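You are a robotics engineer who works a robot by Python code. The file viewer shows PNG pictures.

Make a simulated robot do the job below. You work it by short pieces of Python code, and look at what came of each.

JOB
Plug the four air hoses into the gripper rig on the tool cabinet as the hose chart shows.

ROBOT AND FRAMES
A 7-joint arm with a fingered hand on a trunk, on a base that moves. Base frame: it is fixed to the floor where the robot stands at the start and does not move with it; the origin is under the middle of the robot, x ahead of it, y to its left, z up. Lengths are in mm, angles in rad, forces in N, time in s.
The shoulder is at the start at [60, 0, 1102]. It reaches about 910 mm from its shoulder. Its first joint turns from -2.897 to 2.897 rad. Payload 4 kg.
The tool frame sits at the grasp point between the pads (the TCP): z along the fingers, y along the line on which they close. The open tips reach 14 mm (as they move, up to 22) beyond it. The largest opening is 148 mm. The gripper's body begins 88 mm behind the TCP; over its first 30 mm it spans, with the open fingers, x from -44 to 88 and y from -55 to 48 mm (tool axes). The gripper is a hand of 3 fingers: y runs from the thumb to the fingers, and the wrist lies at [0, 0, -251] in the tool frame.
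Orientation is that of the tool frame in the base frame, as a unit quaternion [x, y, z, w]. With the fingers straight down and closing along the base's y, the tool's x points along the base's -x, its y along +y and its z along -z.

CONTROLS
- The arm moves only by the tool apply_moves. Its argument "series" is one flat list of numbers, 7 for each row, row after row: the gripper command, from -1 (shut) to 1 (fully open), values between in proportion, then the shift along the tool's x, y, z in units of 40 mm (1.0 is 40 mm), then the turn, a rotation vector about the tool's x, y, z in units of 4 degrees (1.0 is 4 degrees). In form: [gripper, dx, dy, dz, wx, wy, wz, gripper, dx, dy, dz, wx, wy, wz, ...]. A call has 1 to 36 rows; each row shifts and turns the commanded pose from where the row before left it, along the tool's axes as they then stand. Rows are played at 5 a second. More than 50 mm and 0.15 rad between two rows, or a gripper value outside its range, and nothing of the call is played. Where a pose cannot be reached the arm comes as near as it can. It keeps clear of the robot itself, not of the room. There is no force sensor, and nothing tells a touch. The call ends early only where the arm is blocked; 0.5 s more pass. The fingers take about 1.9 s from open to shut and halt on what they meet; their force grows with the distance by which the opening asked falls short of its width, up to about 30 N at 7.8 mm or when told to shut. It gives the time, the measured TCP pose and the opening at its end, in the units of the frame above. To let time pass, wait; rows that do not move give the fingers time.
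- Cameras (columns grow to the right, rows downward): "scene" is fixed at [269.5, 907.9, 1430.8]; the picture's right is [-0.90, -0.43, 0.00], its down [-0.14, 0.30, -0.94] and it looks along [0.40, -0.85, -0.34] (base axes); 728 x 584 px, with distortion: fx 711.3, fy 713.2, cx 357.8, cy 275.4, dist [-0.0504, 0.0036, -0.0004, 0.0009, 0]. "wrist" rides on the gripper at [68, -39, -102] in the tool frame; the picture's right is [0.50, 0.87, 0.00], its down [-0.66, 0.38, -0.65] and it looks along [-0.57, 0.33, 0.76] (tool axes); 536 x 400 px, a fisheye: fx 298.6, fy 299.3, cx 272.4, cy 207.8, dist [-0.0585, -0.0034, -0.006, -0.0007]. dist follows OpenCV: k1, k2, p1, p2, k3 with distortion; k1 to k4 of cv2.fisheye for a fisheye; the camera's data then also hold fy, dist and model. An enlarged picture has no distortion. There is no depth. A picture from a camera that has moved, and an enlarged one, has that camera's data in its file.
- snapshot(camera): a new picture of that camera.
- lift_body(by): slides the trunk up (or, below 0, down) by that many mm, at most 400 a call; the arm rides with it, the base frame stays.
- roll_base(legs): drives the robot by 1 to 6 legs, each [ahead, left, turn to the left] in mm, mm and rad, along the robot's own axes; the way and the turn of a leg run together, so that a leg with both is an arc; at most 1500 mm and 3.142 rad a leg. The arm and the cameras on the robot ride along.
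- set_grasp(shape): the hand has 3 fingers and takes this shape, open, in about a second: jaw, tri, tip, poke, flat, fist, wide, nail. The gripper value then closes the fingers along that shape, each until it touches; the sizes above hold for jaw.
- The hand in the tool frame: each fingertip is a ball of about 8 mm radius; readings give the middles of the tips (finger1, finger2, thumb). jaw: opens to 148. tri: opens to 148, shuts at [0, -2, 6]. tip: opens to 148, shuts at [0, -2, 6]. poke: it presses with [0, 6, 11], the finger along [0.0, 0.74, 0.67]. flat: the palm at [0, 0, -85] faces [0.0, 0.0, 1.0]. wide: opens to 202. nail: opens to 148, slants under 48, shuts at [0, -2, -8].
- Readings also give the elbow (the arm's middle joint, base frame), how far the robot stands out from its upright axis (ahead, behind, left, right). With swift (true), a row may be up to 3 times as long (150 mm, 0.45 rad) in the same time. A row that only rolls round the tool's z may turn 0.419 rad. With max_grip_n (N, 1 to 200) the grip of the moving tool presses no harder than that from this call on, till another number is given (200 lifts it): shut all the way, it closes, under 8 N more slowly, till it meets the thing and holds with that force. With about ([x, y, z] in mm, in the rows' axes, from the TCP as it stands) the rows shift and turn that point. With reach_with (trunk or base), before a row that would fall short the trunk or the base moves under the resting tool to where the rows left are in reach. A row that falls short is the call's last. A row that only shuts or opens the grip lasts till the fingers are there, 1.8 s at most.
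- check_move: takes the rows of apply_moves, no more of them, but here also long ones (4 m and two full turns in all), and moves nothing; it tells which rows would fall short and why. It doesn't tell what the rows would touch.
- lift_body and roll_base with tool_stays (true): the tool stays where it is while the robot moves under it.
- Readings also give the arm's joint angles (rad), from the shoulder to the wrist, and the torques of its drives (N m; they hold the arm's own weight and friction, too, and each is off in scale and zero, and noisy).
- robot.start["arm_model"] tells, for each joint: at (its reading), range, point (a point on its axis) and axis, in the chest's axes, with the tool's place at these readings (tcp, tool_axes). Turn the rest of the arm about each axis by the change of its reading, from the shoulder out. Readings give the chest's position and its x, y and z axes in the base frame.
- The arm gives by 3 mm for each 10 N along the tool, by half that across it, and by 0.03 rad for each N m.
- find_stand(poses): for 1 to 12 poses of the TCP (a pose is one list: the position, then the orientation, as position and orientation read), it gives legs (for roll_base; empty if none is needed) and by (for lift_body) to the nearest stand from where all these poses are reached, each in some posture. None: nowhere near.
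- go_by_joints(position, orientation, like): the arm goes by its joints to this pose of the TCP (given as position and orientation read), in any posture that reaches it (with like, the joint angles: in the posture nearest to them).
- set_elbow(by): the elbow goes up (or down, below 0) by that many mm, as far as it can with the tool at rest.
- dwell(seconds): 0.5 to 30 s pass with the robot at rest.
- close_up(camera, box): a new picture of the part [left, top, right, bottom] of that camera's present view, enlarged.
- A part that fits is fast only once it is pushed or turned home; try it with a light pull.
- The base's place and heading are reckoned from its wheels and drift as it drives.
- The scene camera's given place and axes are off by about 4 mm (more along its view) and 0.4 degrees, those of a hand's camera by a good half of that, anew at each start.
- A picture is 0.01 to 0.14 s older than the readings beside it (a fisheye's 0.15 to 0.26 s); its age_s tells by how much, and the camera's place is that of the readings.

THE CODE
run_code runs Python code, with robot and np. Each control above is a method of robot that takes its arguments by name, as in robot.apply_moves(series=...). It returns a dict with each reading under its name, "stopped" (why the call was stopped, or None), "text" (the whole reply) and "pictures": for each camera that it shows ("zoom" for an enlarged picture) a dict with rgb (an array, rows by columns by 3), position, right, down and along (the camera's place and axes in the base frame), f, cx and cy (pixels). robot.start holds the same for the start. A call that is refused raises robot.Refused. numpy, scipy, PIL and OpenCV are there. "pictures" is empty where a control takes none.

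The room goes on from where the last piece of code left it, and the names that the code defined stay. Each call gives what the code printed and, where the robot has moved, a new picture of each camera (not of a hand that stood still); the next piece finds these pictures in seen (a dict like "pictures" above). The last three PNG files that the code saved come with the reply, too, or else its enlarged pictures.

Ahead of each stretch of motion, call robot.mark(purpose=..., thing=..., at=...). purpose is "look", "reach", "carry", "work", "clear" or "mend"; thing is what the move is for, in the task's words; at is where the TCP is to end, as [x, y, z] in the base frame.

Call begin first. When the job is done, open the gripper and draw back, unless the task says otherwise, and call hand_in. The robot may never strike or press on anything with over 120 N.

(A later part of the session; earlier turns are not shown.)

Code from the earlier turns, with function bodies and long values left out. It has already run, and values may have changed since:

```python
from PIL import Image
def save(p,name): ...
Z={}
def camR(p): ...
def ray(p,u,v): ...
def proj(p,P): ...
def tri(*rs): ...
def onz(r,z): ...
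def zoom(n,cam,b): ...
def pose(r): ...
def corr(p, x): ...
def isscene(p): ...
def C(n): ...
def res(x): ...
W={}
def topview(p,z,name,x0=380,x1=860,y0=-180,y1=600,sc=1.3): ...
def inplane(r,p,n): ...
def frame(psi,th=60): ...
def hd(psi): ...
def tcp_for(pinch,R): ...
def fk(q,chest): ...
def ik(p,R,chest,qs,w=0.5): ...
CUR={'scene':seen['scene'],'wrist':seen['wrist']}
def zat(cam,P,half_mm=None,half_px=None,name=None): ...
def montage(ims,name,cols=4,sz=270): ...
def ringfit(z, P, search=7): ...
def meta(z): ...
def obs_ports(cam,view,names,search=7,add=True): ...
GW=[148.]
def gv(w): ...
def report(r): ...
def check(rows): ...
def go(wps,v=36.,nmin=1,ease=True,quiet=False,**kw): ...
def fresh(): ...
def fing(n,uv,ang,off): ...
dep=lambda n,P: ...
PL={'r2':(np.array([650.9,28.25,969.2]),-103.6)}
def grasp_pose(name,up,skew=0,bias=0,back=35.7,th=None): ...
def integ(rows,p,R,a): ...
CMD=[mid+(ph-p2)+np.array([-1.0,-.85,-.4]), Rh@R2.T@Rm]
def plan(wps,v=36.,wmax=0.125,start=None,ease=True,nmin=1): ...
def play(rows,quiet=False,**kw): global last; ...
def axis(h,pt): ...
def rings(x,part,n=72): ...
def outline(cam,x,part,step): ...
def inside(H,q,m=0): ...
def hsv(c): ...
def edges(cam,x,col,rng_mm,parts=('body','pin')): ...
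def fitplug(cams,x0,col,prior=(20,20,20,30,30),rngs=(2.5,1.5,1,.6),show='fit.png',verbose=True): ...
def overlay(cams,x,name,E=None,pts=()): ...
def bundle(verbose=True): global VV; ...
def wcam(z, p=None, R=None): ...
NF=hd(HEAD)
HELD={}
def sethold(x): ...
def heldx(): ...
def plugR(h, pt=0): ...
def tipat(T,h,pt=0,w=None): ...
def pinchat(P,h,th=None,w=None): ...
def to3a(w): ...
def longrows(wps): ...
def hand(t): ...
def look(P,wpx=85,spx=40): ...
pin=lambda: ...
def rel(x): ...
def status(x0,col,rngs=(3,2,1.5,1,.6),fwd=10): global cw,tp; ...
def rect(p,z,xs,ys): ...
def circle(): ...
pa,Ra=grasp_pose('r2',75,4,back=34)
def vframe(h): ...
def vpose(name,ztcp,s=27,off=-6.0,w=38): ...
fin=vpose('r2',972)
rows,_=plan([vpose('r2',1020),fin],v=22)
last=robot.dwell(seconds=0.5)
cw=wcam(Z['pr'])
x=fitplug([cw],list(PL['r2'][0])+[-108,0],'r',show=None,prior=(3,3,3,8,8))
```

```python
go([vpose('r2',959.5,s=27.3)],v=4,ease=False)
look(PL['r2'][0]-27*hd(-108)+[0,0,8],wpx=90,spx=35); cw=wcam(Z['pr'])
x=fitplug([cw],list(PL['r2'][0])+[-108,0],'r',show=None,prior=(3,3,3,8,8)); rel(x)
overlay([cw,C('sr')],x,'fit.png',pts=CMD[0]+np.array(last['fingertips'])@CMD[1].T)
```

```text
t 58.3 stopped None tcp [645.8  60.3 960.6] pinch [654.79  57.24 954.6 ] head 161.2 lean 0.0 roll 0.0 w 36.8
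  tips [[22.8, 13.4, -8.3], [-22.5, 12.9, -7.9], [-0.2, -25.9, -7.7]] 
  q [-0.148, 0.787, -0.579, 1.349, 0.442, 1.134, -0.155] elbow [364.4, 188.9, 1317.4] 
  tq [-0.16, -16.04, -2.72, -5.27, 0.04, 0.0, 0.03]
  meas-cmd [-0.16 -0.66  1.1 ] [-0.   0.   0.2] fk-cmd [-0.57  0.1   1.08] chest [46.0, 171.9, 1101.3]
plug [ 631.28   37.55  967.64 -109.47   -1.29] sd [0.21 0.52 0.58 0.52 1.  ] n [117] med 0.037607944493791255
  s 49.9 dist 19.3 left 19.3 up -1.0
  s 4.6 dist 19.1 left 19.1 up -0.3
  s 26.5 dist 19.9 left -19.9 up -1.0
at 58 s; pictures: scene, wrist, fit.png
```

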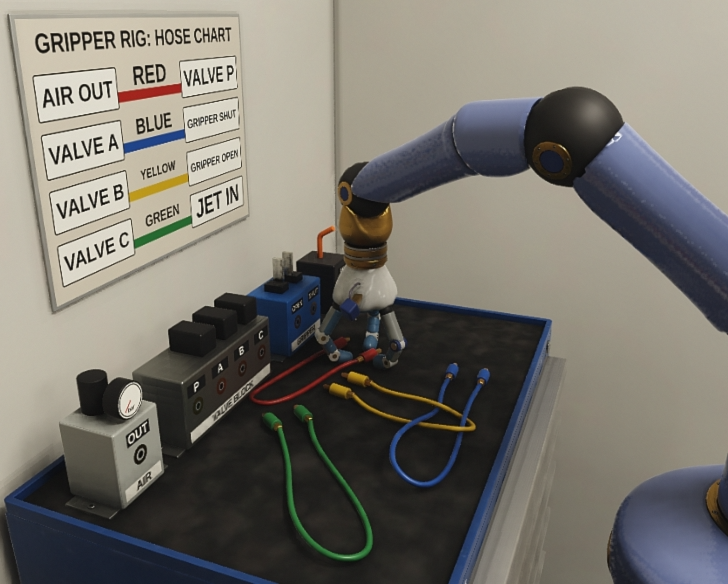

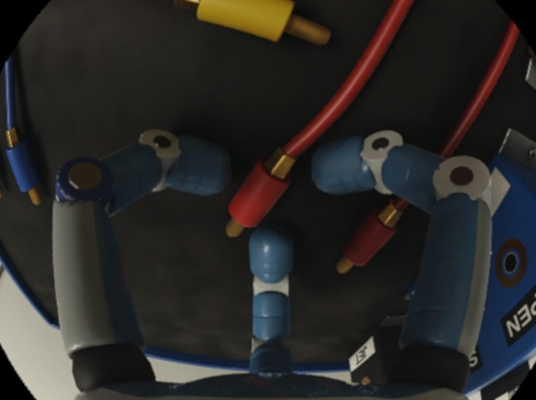

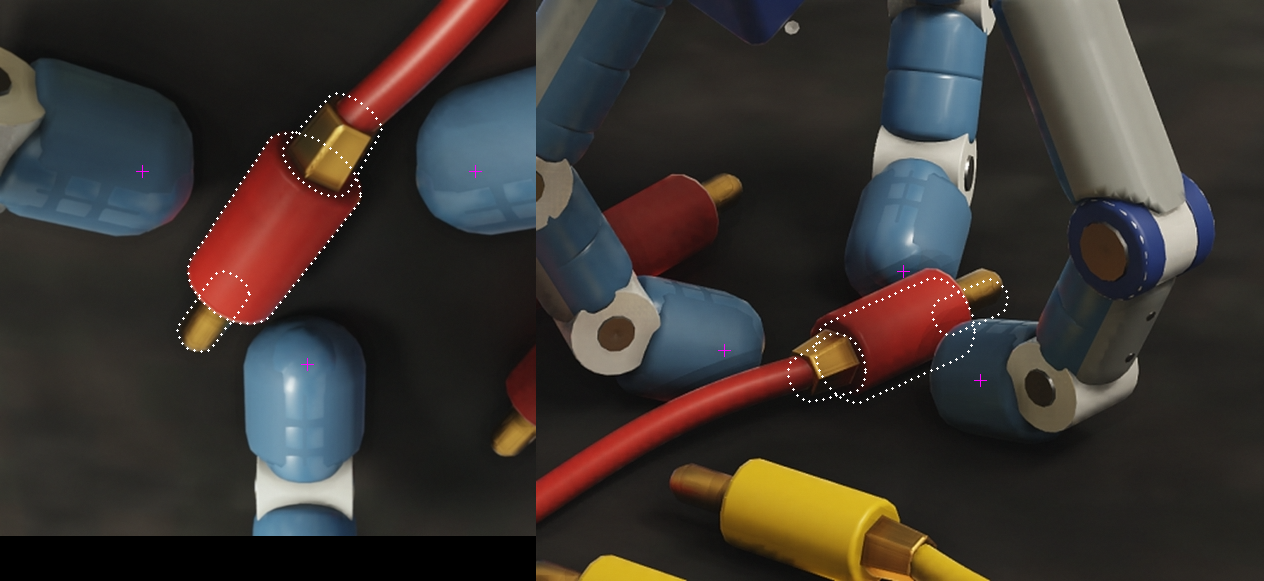

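```python
go([vpose('r2',957.8,s=27.3,off=-5.5)],v=4,ease=False)
play([[-1,0,0,0,0,0,0]]*2,max_grip_n=5)
look(PL['r2'][0]-27*hd(-108)+[0,0,8],wpx=90,spx=35); cw=wcam(Z['pr'])
x=fitplug([cw],x+[0,0,1,0,0],'r',show=None,prior=(3,3,3,8,8),rngs=(4,3,2,1,.6)); rel(x)
overlay([cw,C('sr')],x,'fit.png',pts=CMD[0]+np.array(last['fingertips'])@CMD[1].T)
```

```text
t 58.8 stopped None tcp [644.6  61.  959.4] pinch [653.61  57.93 953.43] head 161.2 lean 0.16 roll 0.03 w 37.0
  tips [[22.8, 13.4, -8.3], [-22.5, 12.9, -7.9], [-0.2, -25.9, -7.7]] 
  q [-0.152, 0.784, -0.579, 1.356, 0.442, 1.127, -0.155] elbow [365.8, 190.4, 1318.2] 
  tq [-0.48, -15.54, -2.58, -4.71, -0.02, 0.15, 0.02]
  meas-cmd [-0.89 -0.12  1.6 ] [-0.03 -0.16  0.2 ] fk-cmd [-0.25  1.24  2.37] chest [46.9, 170.6, 1102.1]
t 59.7 stopped None tcp [644.3  61.  959.4] pinch [653.29  57.94 953.4 ] head 161.2 lean 0.0 roll 0.0 w 21.1
  tips [[15.0, 9.0, -8.1], [-14.9, 9.1, -7.1], [0.3, -18.9, -8.4]] 
  q [-0.152, 0.784, -0.579, 1.356, 0.442, 1.129, -0.155] elbow [365.8, 190.4, 1318.2] 
  tq [-0.32, -15.37, -2.77, -5.24, 0.0, 0.09, 0.08]
  meas-cmd [-1.19 -0.12  1.6 ] [-0.   0.   0.2] fk-cmd [-0.69  1.47  2.37] chest [46.9, 170.6, 1102.1]
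plug [ 630.76   37.76  967.23 -110.26   -1.14] sd [0.24 0.72 0.73 0.6  1.05] n [101] med 0.0440861799995477
  s 42.2 dist 14.6 left 14.4 up -2.2
  s 12.3 dist 15.4 left 15.2 up -2.6
  s 26.9 dist 13.3 left -13.2 up -1.6
at 60 s; pictures: scene, wrist, fit.png
```

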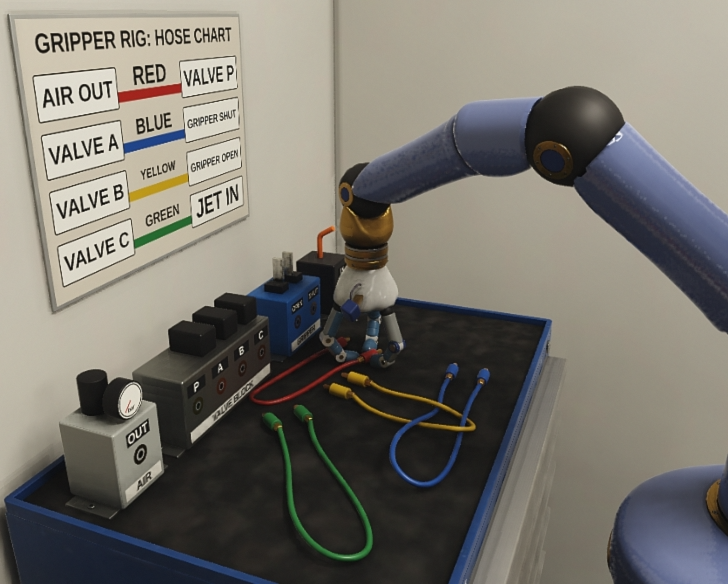

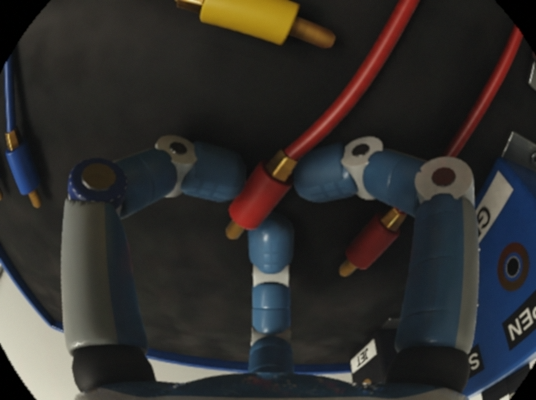

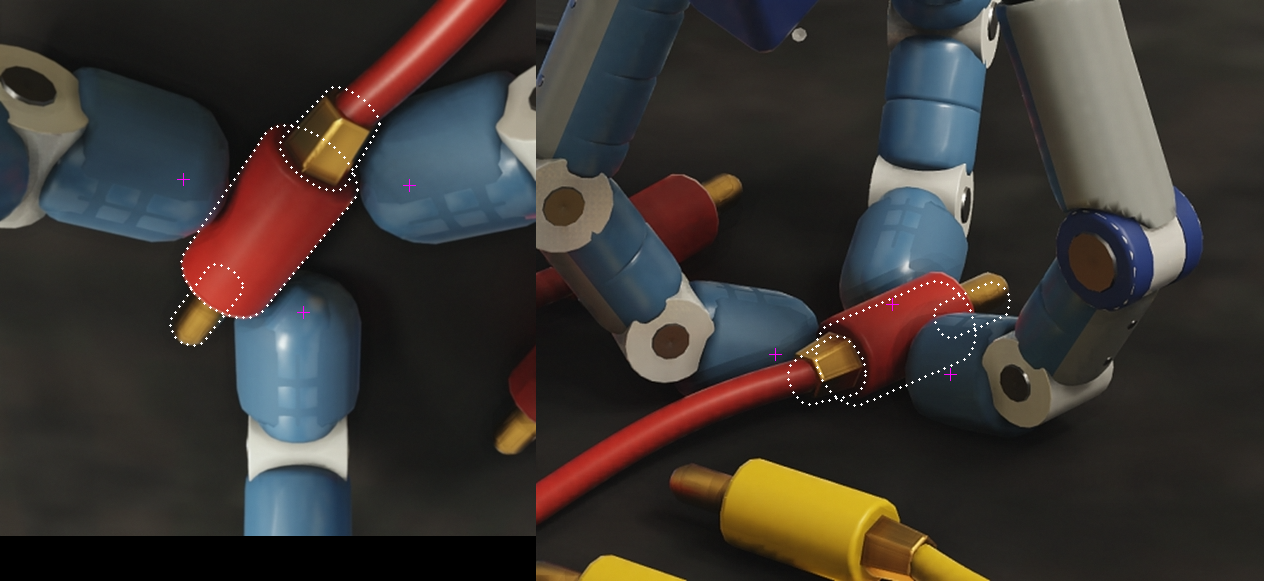

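```python
last=robot.dwell(seconds=1.0); report(last)
def vstatus(x0,col='r',rngs=(4,3,2,1,.6),wpx=90,spx=35):
    global cw
    look(x0[:3]-27*axis(x0[3],x0[4])+[0,0,5],wpx=wpx,spx=spx); cw=wcam(Z['pr'])
    x=fitplug([cw],x0,col,show=None,prior=(3,3,3,8,8),rngs=rngs); rel(x)
    overlay([cw,C('sr')],x,'fit.png',pts=CMD[0]+np.array(last['fingertips'])@CMD[1].T); return x
x=vstatus(x)
```

```text
t 60.7 stopped None tcp [644.5  61.1 959. ] pinch [653.51  58.03 953.03] head 161.2 lean 0.16 roll 0.03 w 18.9
  tips [[14.2, 8.5, -7.9], [-12.5, 7.0, -8.3], [0.0, -19.4, -9.6]] 
  q [-0.152, 0.784, -0.579, 1.358, 0.442, 1.127, -0.155] elbow [365.8, 190.4, 1318.2] 
  tq [-0.09, -15.94, -2.67, -5.22, 0.0, 0.11, 0.03]
plug [ 629.56   36.83  967.63 -111.61   -0.67] sd [0.24 0.82 0.8  0.61 0.99] n [78] med 0.043942234644704314
  s 43.0 dist 13.9 left 13.7 up -2.4
  s 16.3 dist 13.5 left 13.4 up -1.7
  s 27.6 dist 13.5 left -13.5 up -0.6
at 61 s; pictures: scene, wrist, fit.png
```

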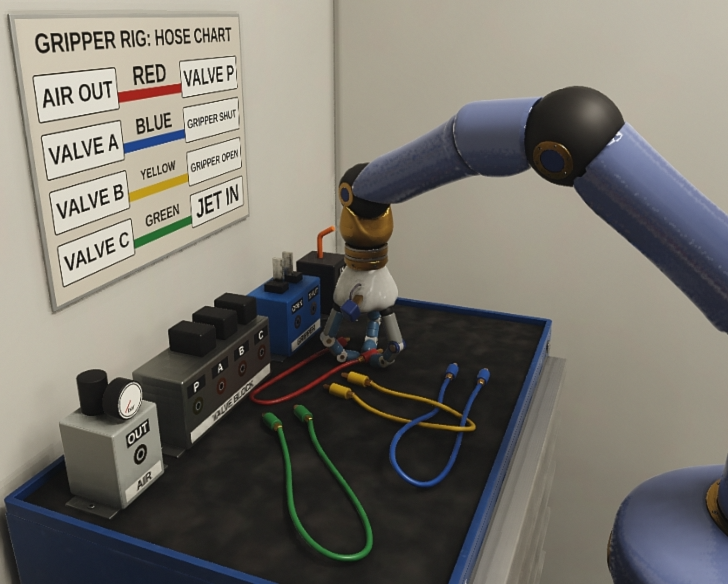

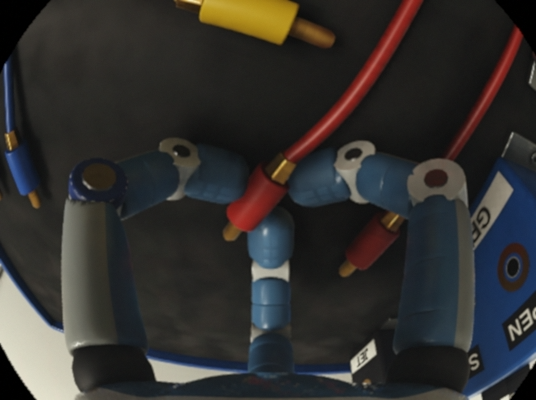

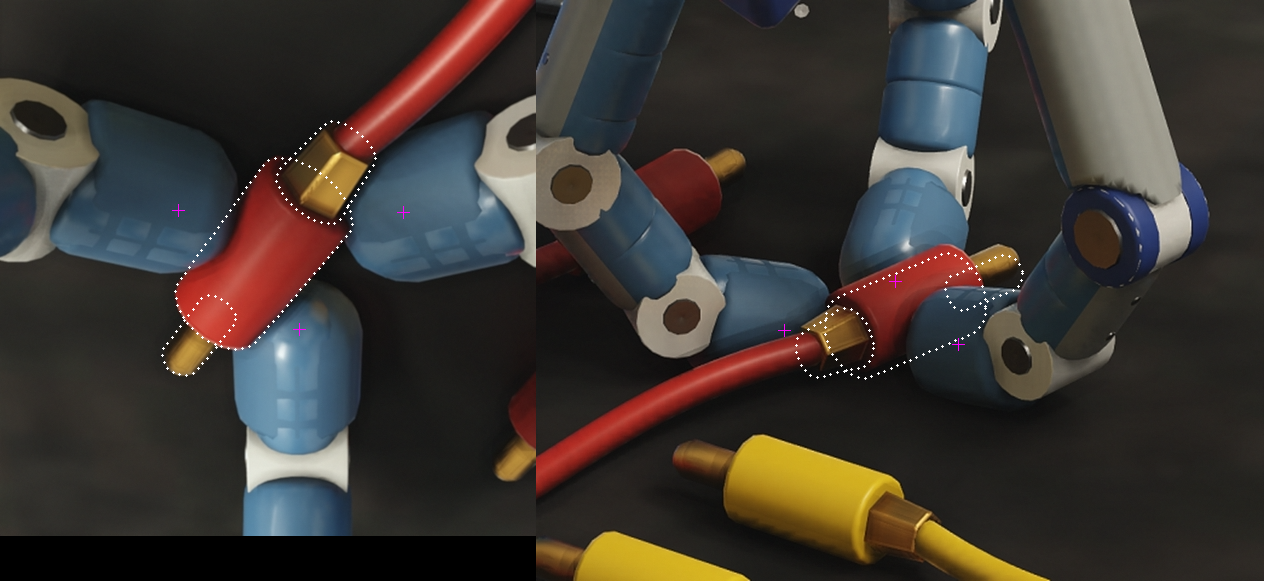

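```python
sethold(x)
robot.mark(purpose='carry',thing='red hose',at=[640,380,975])
go([(CMD[0]+[0,0,50],CMD[1],0)],v=8,max_grip_n=12)
x=vstatus(heldx()); zoom('a','scene',[230,270,420,420])
```

```text
held tip [-28.15  -7.15  -9.83] axis [-1.   -0.05  0.01]
t 62.6 stopped None tcp [ 645.5   62.6 1009.2] pinch [ 654.5    59.52 1003.22] head 161.13 lean 0.11 roll -0.07 w 16.3
  tips [[13.4, 7.7, -7.9], [-10.4, 6.2, -8.6], [-0.4, -17.6, -7.8]] 
  q [-0.152, 0.731, -0.595, 1.288, 0.405, 1.239, -0.126] elbow [355.8, 190.0, 1330.0] 
  tq [0.75, -15.5, -3.46, -5.99, -0.34, 0.11, 0.05]
  meas-cmd [0.01 1.48 1.4 ] [-0.09 -0.07  0.13] fk-cmd [-0.29  0.69  1.33] chest [47.2, 170.7, 1102.0]
plug [ 630.19   36.62 1018.69 -110.1     1.44] sd [0.22 0.87 0.83 0.62 1.05] n [83] med 0.09845372142100622
  s 41.9 dist 13.5 left 13.4 up -1.9
  s 18.0 dist 12.5 left 12.3 up -1.8
  s 27.6 dist 11.9 left -11.6 up -2.4
at 63 s; pictures: scene, wrist, fit.png, a.png
```

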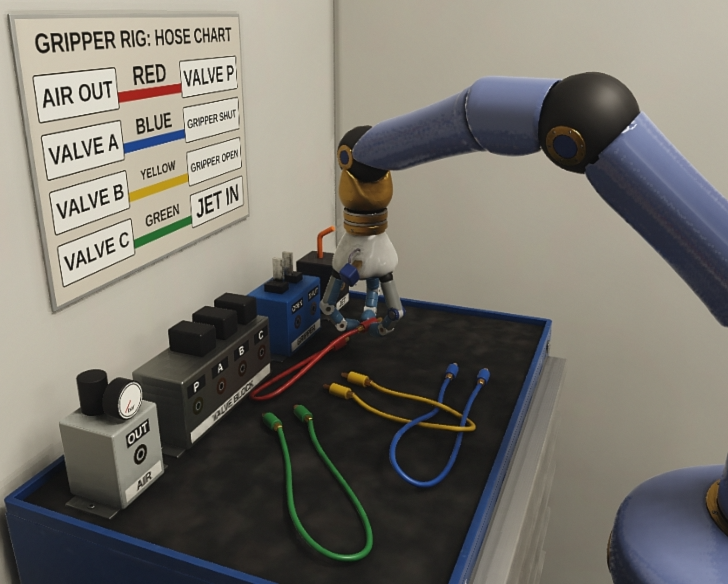

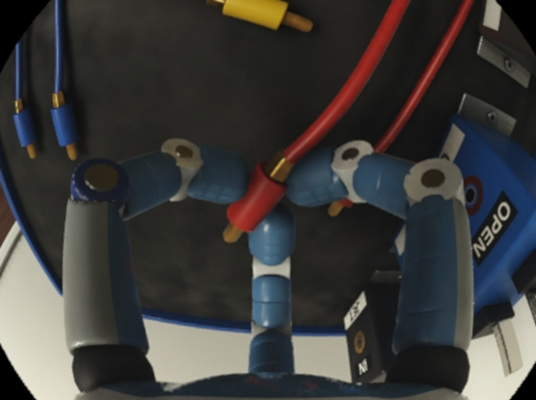

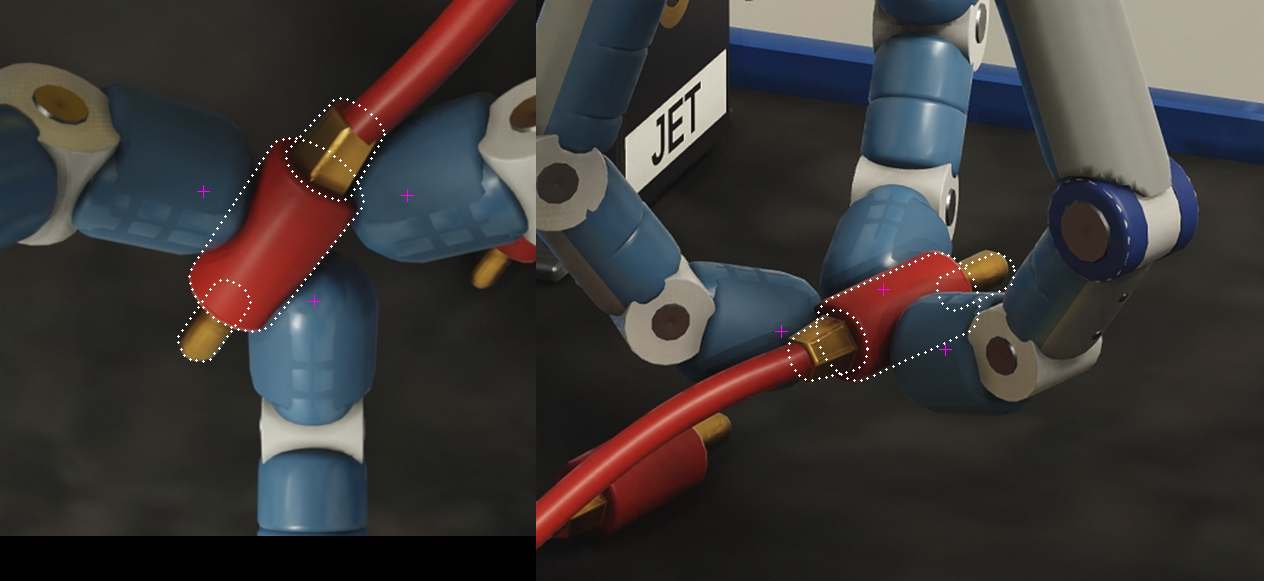

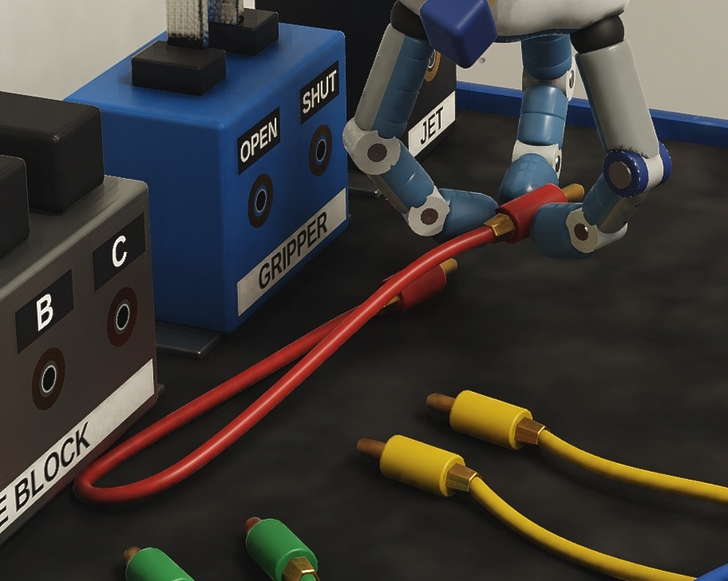

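```python
last=robot.dwell(seconds=0.5); report(last)
zoom('a','scene',[235,365,300,415]); zoom('b','scene',[180,400,260,465])
print(inplane(ray(C('a'),0,0),W['B'],NF))
```

```text
t 63.1 stopped None tcp [ 645.5   62.5 1008.9] pinch [ 654.5    59.43 1002.92] head 161.2 lean 0.11 roll -0.07 w 17.0
  tips [[13.0, 8.9, -8.9], [-9.9, 5.6, -9.9], [-0.1, -18.2, -9.2]] 
  q [-0.152, 0.733, -0.595, 1.288, 0.405, 1.239, -0.126] elbow [355.8, 190.0, 1330.0] 
  tq [0.83, -15.78, -3.44, -5.68, -0.33, 0.01, 0.02]
[ 735.49  255.86 1025.97]
at 63 s; pictures: scene, wrist, a.png, b.png
```

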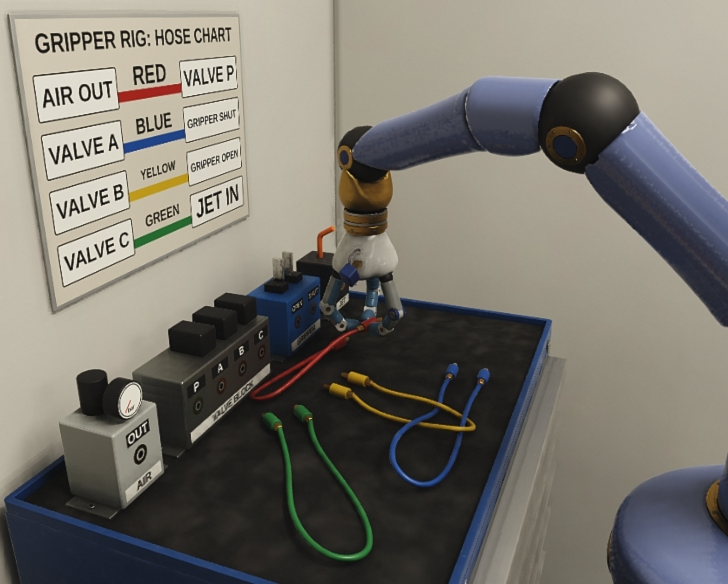

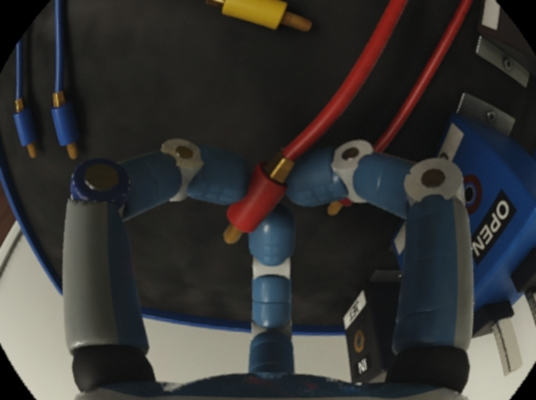

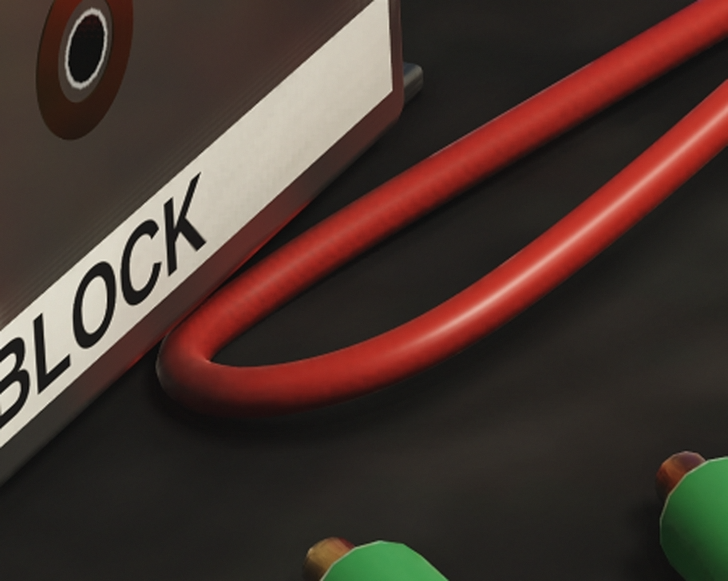

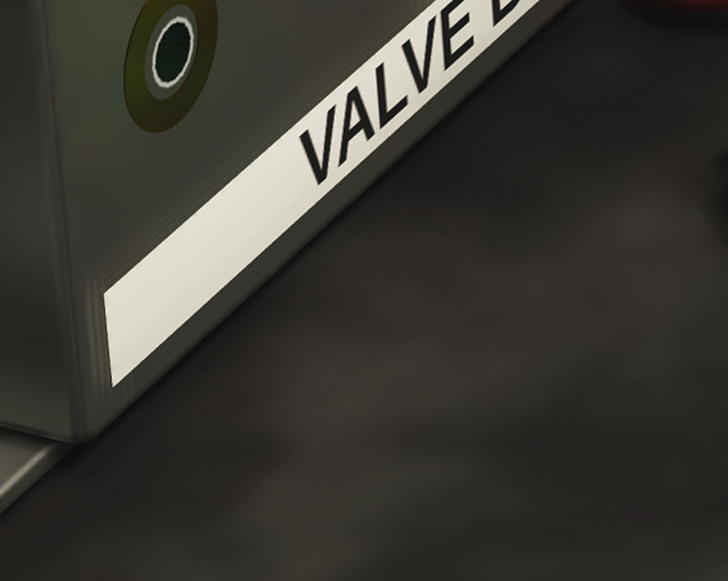

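```python
def force():
    # external force on the tool from the joint torques, less a gravity model fitted later
    return np.array(last['joint torques'])
go([(CMD[0]+[-35,12,0],CMD[1],0)],v=8)
x=vstatus(heldx()); zoom('a','scene',[230,280,430,440])
```

```text
t 64.9 stopped None tcp [ 610.9   73.6 1009. ] pinch [ 619.9    70.52 1003.02] head 161.13 lean 0.11 roll -0.07 w 16.6
  tips [[13.2, 7.3, -8.6], [-9.9, 6.4, -9.4], [-0.1, -18.2, -9.2]] 
  q [-0.218, 0.623, -0.609, 1.48, 0.372, 1.154, -0.124] elbow [326.3, 195.4, 1356.1] 
  tq [0.94, -14.66, -3.94, -5.36, -0.72, 0.32, -0.02]
  meas-cmd [0.41 0.48 1.2 ] [-0.09 -0.07  0.13] fk-cmd [0.04 0.85 0.36] chest [47.3, 170.8, 1102.0]
plug [ 594.19   48.68 1019.51 -111.8     2.56] sd [0.21 0.82 0.79 0.59 1.03] n [84] med 0.08701779254410605
  s 42.4 dist 12.8 left 12.7 up -1.2
  s 19.3 dist 13.0 left 12.9 up -1.4
  s 27.8 dist 12.2 left -12.1 up -1.3
at 65 s; pictures: scene, wrist, fit.png, a.png
```

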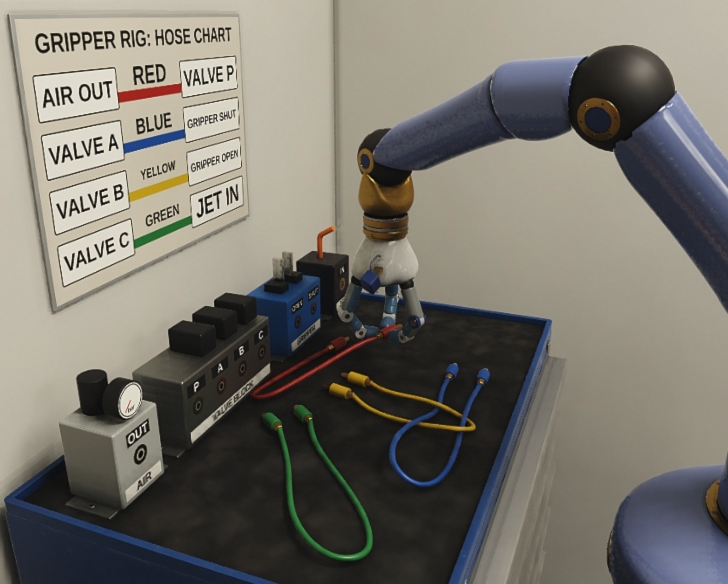

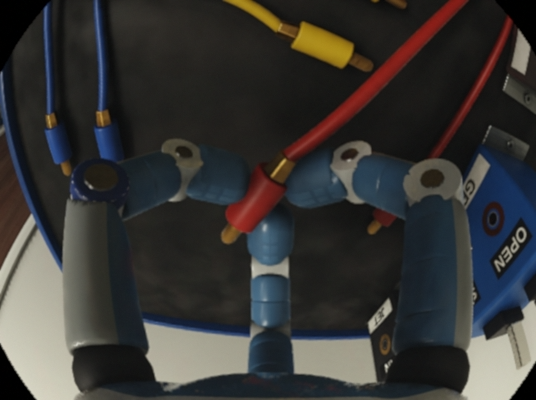

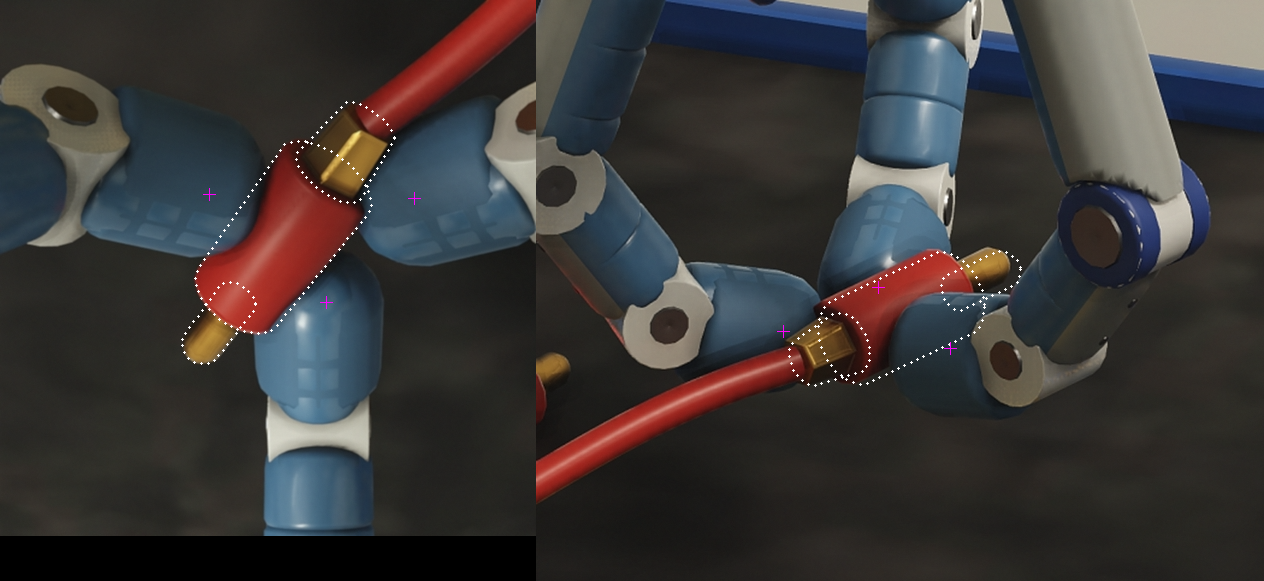

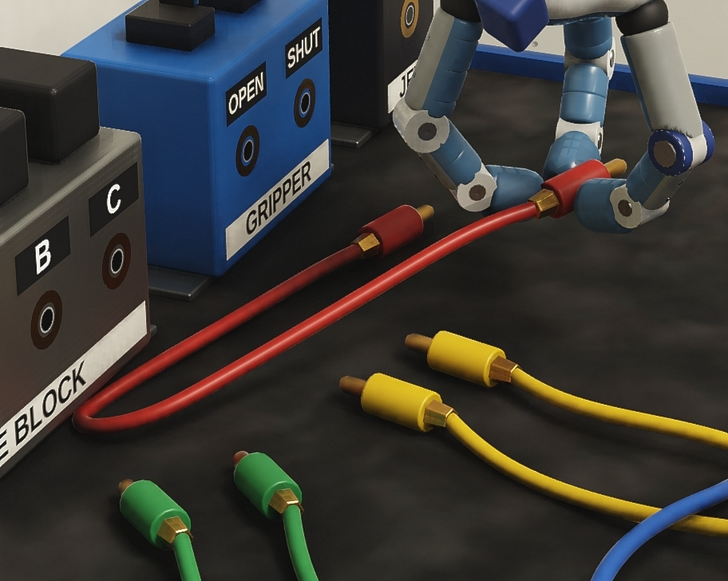

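```python
def hforce():
    q=np.array(last['joint angles']); ch=np.array([46,171,1102.]); P=fk(q,ch)[0]
    J=np.column_stack([(fk(q+1e-4*e,ch)[0]-P)/1e-4 for e in np.eye(7)])/1000
    t=np.array(last['joint torques']); F=-np.linalg.lstsq(J[:2,[4,5]].T,t[[4,5]]-[0,0.04],rcond=None)[0]; return F
def upos():
    z=robot.close_up(camera='scene',box=[235,365,300,415])['pictures']['zoom']; im=np.asarray(z['rgb']).astype(int)
    mk=(im[...,0]>110)&(im[...,0]>2.2*im[...,1]); mk[:200]=False; ys,xs=np.nonzero(mk); Z['u']=z
    return (xs.min(),int(ys[xs.argmin()])) if len(xs) else None
print('F',hforce(),upos())
def vat(P,h): 
    R=vframe(h); return (np.array(P,float),R,0)
go([vat(CMD[0]+[-27,26,0],-125)],v=8,max_grip_n=20,quiet=True); print('F',hforce(),upos(),last['fingertips'])
for i in range(4):
    go([vat(CMD[0]+4*hd(-140),-125)],v=4,ease=False,quiet=True); F=hforce(); u=upos(); print('F',F,u,last['fingertips'])
    if np.linalg.norm(F)>9 or u is None or u[0]>200: break
x=vstatus(heldx()); zoom('a','scene',[230,280,450,440])
```

```text
F [2.38 2.33] (np.int64(185), 335)
F [1.94 0.98] (np.int64(184), 335) [[11.7, 6.9, -9.6], [-8.6, 4.9, -10.1], [0.3, -17.2, -9.3]]
F [2.83 2.02] (np.int64(186), 331) [[12.6, 7.1, -10.3], [-8.6, 4.9, -10.1], [0.3, -17.6, -9.3]]
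F [3.29 2.64] (np.int64(190), 329) [[10.7, 7.4, -9.3], [-8.6, 4.9, -10.1], [0.3, -17.6, -9.3]]
F [4.9  3.72] (np.int64(194), 320) [[10.7, 7.4, -9.3], [-8.9, 4.7, -9.0], [0.3, -17.6, -9.3]]
F [5.68 4.59] (np.int64(197), 317) [[10.7, 7.4, -9.3], [-8.7, 5.0, -10.3], [0.3, -17.6, -9.3]]
plug [ 549.61   69.93 1020.24 -125.83    3.07] sd [0.34 0.84 0.8  0.67 1.08] n [79] med 0.10876117138774338
  s 38.9 dist 13.7 left 13.7 up -1.1
  s 19.4 dist 11.6 left 11.6 up -1.1
  s 28.2 dist 11.3 left -11.1 up -1.6
at 70 s; pictures: scene, wrist, fit.png, a.png
```

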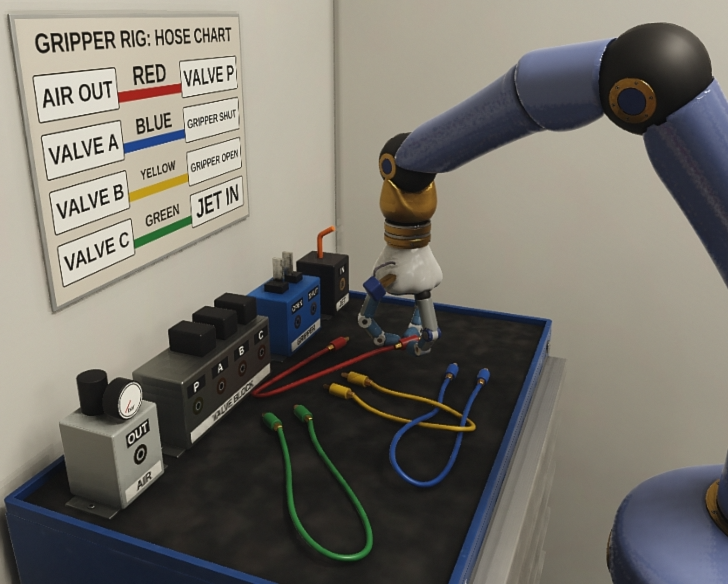

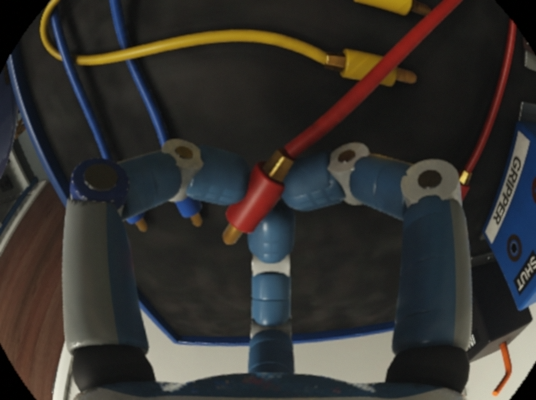

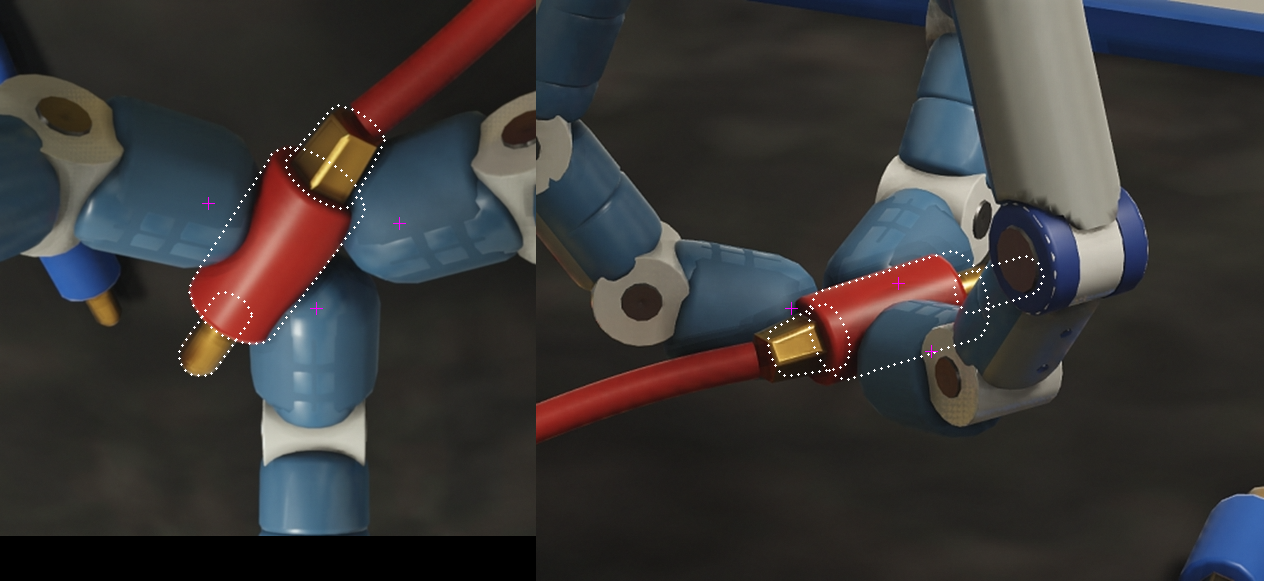

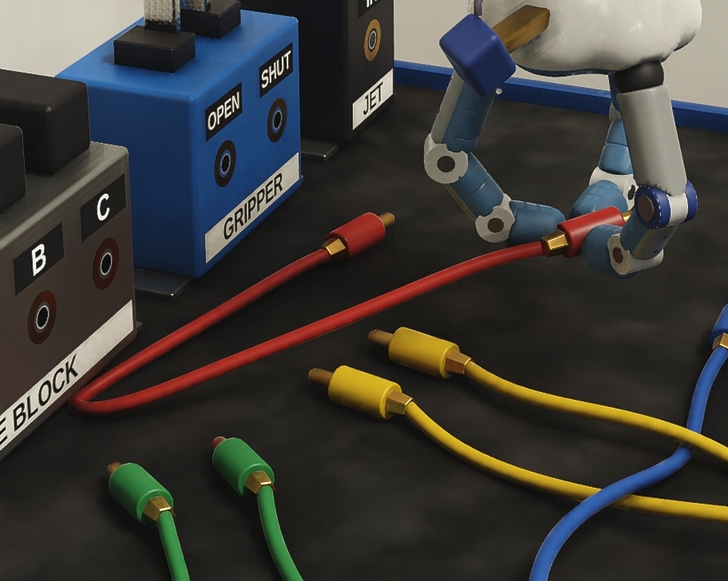

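```python
z=zoom('a','scene',[238,378,282,412]); im=np.asarray(z['rgb']).astype(float); Image.fromarray((255*(im/255)**0.55).astype(np.uint8)).save('a.png')
for uv in [(200,330),(230,300),(300,250),(150,340),(350,200)]: print(uv,onz(ray(C('a'),*uv),965),inplane(ray(C('a'),*uv),W['B'],NF))
print(proj(C(CUR['wrist']),[735,210,965]))
z=zoom('b','scene',[150,420,210,470]); im=np.asarray(z['rgb']).astype(float); Image.fromarray((255*(im/255)**0.55).astype(np.uint8)).save('b.png')
```

```text
(200, 330) [736.18 229.61 965.  ] [736.95 228.49 964.24]
(230, 300) [736.68 223.97 965.  ] [737.24 223.16 964.45]
(300, 250) [735.89 213.69 965.  ] [737.91 210.7  963.02]
(150, 340) [739.24 232.94 965.  ] [736.51 236.85 967.66]
(350, 200) [736.74 203.97 965.  ] [738.4  201.47 963.37]
[510.82 -10.39]
at 70 s; pictures: a.png, b.png
```

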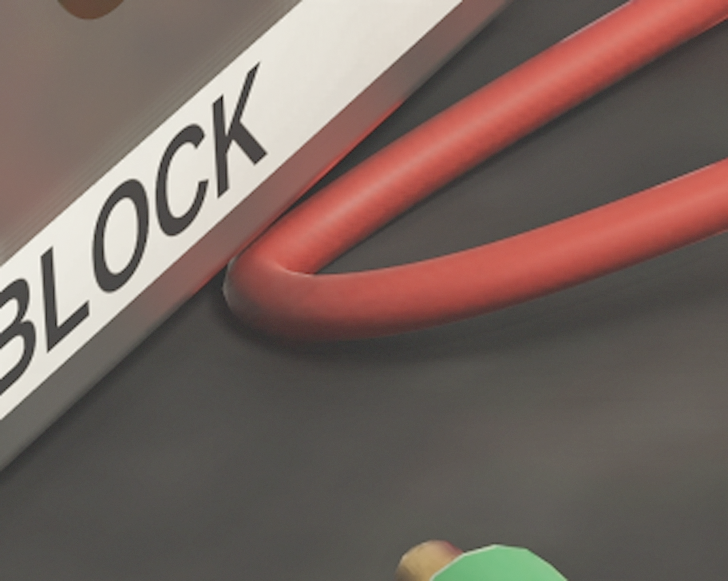

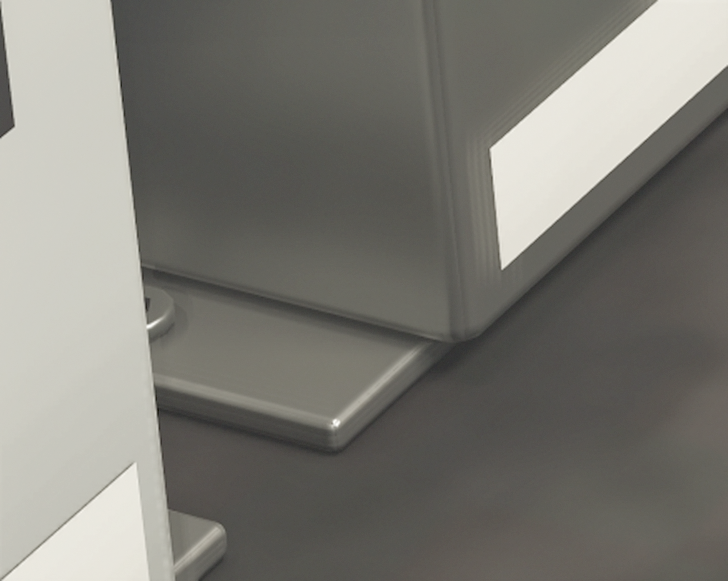

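```python
robot.mark(purpose='mend',thing='red hose caught under the valve block',at=[float(v) for v in CMD[0]+[-30,10,0]])
go([vat(CMD[0]+[-11,10,-6],-135)],v=6,max_grip_n=30,quiet=True); print('F',hforce(),upos(),last['fingertips'])
for i in range(6):
    go([vat(CMD[0]+3.5*hd(-155),-135)],v=4,ease=False,quiet=True); F=hforce(); u=upos(); print('F',F,u,last['fingertips'],last['grip_width'])
    if np.linalg.norm(F)>17 or u is None or u[0]>260 or np.linalg.norm(F)<3: break
x=vstatus(heldx()); zoom('a','scene',[230,280,450,440])
```

```text
F [5.34 3.07] (np.int64(197), 320) [[6.5, 7.2, -11.0], [-8.3, 6.3, -10.2], [0.0, -17.0, -10.6]]
F [7.44 4.58] (np.int64(198), 318) [[6.5, 7.2, -11.0], [-8.1, 5.2, -10.3], [0.0, -17.0, -10.6]] 12.5
F [10.55  6.06] (np.int64(199), 315) [[6.5, 7.2, -11.0], [-8.1, 5.2, -10.3], [0.0, -17.0, -10.6]] 12.1
F [12.98  7.45] (np.int64(200), 314) [[8.1, 7.0, -10.1], [-7.3, 5.2, -10.1], [0.0, -17.0, -10.6]] 11.8
F [15.33  8.93] (np.int64(200), 315) [[8.1, 7.0, -10.1], [-7.3, 5.2, -10.1], [0.0, -17.0, -10.6]] 11.7
plug [ 523.65   78.34 1015.09 -136.27    4.78] sd [0.52 0.99 0.98 0.64 1.13] n [64] med 0.0853846554996396
  s 35.7 dist 12.8 left 12.8 up -0.2
  s 20.4 dist 11.4 left 11.3 up -1.5
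  s 27.1 dist 11.0 left -11.0 up -0.4
at 74 s; pictures: scene, wrist, fit.png, a.png
```

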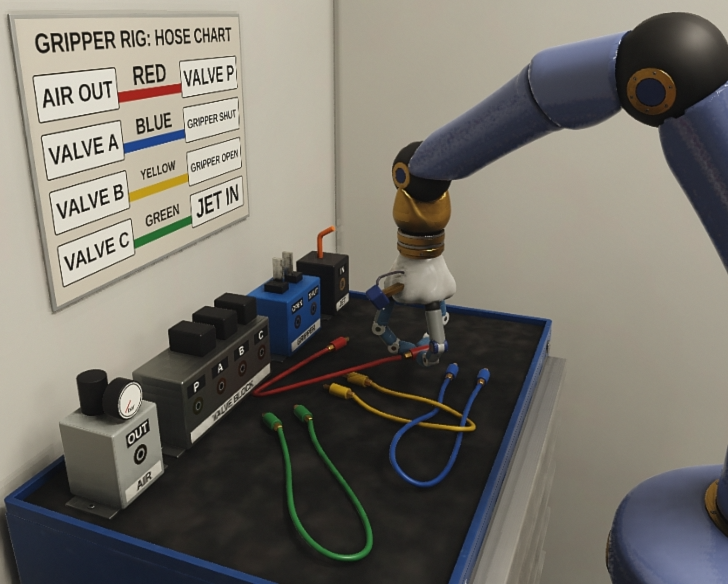

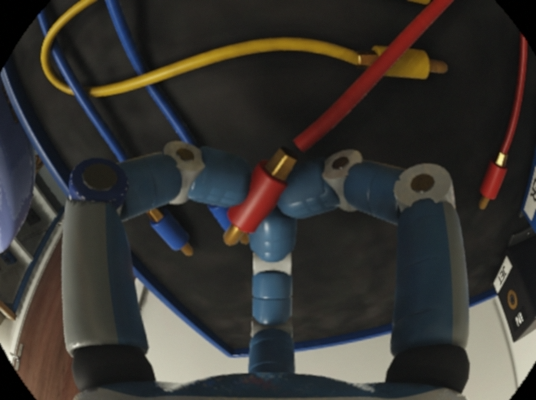

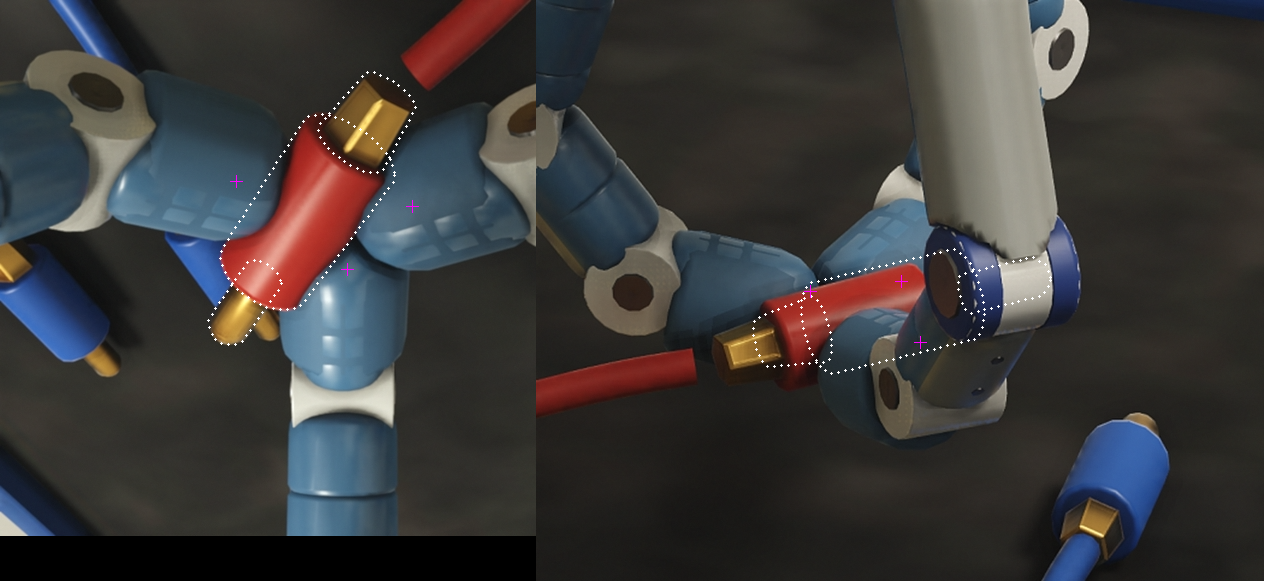

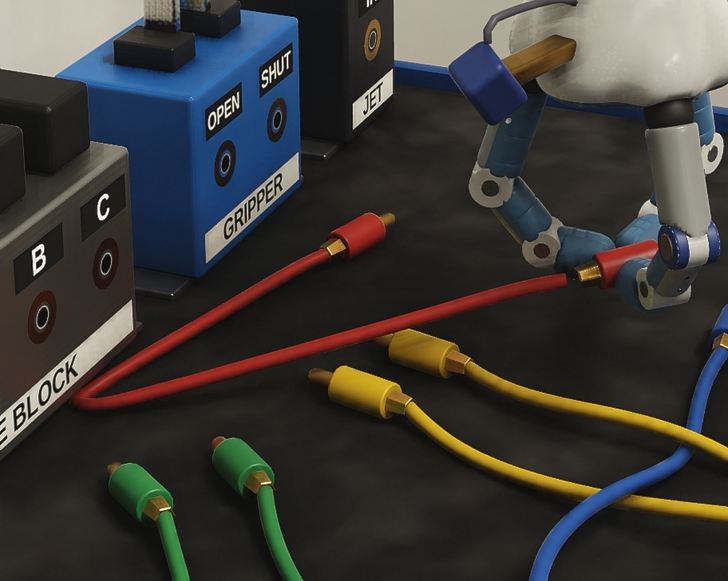

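```python
sethold(x); ANC=np.array([736.,229.,965.])
def along(h,el,L):
    a=axis(h,el); T=ANC+(L+49.5)*a
    aw=a; lw=hd(h+90); ah=HELD['a']; l=np.array([0,1.,0]); l=l-ah*(l@ah); l/=np.linalg.norm(l)
    R=np.column_stack([aw,lw,np.cross(aw,lw)])@np.column_stack([ah,l,np.cross(ah,l)]).T
    return (T-R@HELD['t'],R,0)
hx=heldx(); tail=hx[:3]-49.5*axis(hx[3],hx[4]); print(tail,np.linalg.norm(tail-ANC))
L0=np.linalg.norm(tail-ANC)
w=along(-165,12,L0-16); print(w[0],w[1])
go([along(-152,13,L0-15),w],v=12,quiet=True); print('F',hforce(),upos(),last['fingertips']); report(last)
x=vstatus(heldx()); zoom('a','scene',[230,290,460,460])
```

```text
held tip [-27.2   -6.59 -13.29] axis [-1.   -0.02 -0.08]
[ 559.3   112.44 1010.97] 216.61758113714578
[ 525.81  166.51 1000.37] [[ 0.95  0.28 -0.12]
 [ 0.28 -0.96 -0.03]
 [-0.13 -0.   -0.99]]
F [ 2.52 -0.1 ] (np.int64(200), 317) [[6.3, 8.0, -12.0], [-6.8, 6.0, -10.8], [-0.6, -16.4, -9.1]]
t 75.8 stopped None tcp [ 524.9  166.6 1000.7] pinch [526.8 157.3 994.7] head 106.03 lean 7.03 roll -7.02 w 11.8
  tips [[6.3, 8.0, -12.0], [-6.8, 6.0, -10.8], [-0.6, -16.4, -9.1]] 
  q [-0.681, 0.532, -0.888, 1.78, 0.391, 1.157, 0.946] elbow [272.9, 265.2, 1381.6] 
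  tq [0.28, -11.66, -3.01, -4.77, -0.17, 0.64, -0.03]
plug [ 498.77  163.37 1016.02 -162.79   11.94] sd [0.91 0.6  0.76 0.78 1.45] n [72] med 0.13689030155191106
  s 34.6 dist 13.4 left 13.2 up 2.6
  s 21.7 dist 11.0 left 11.0 up 0.4
  s 28.3 dist 11.4 left -11.3 up -0.6
at 76 s; pictures: scene, wrist, fit.png, a.png
```

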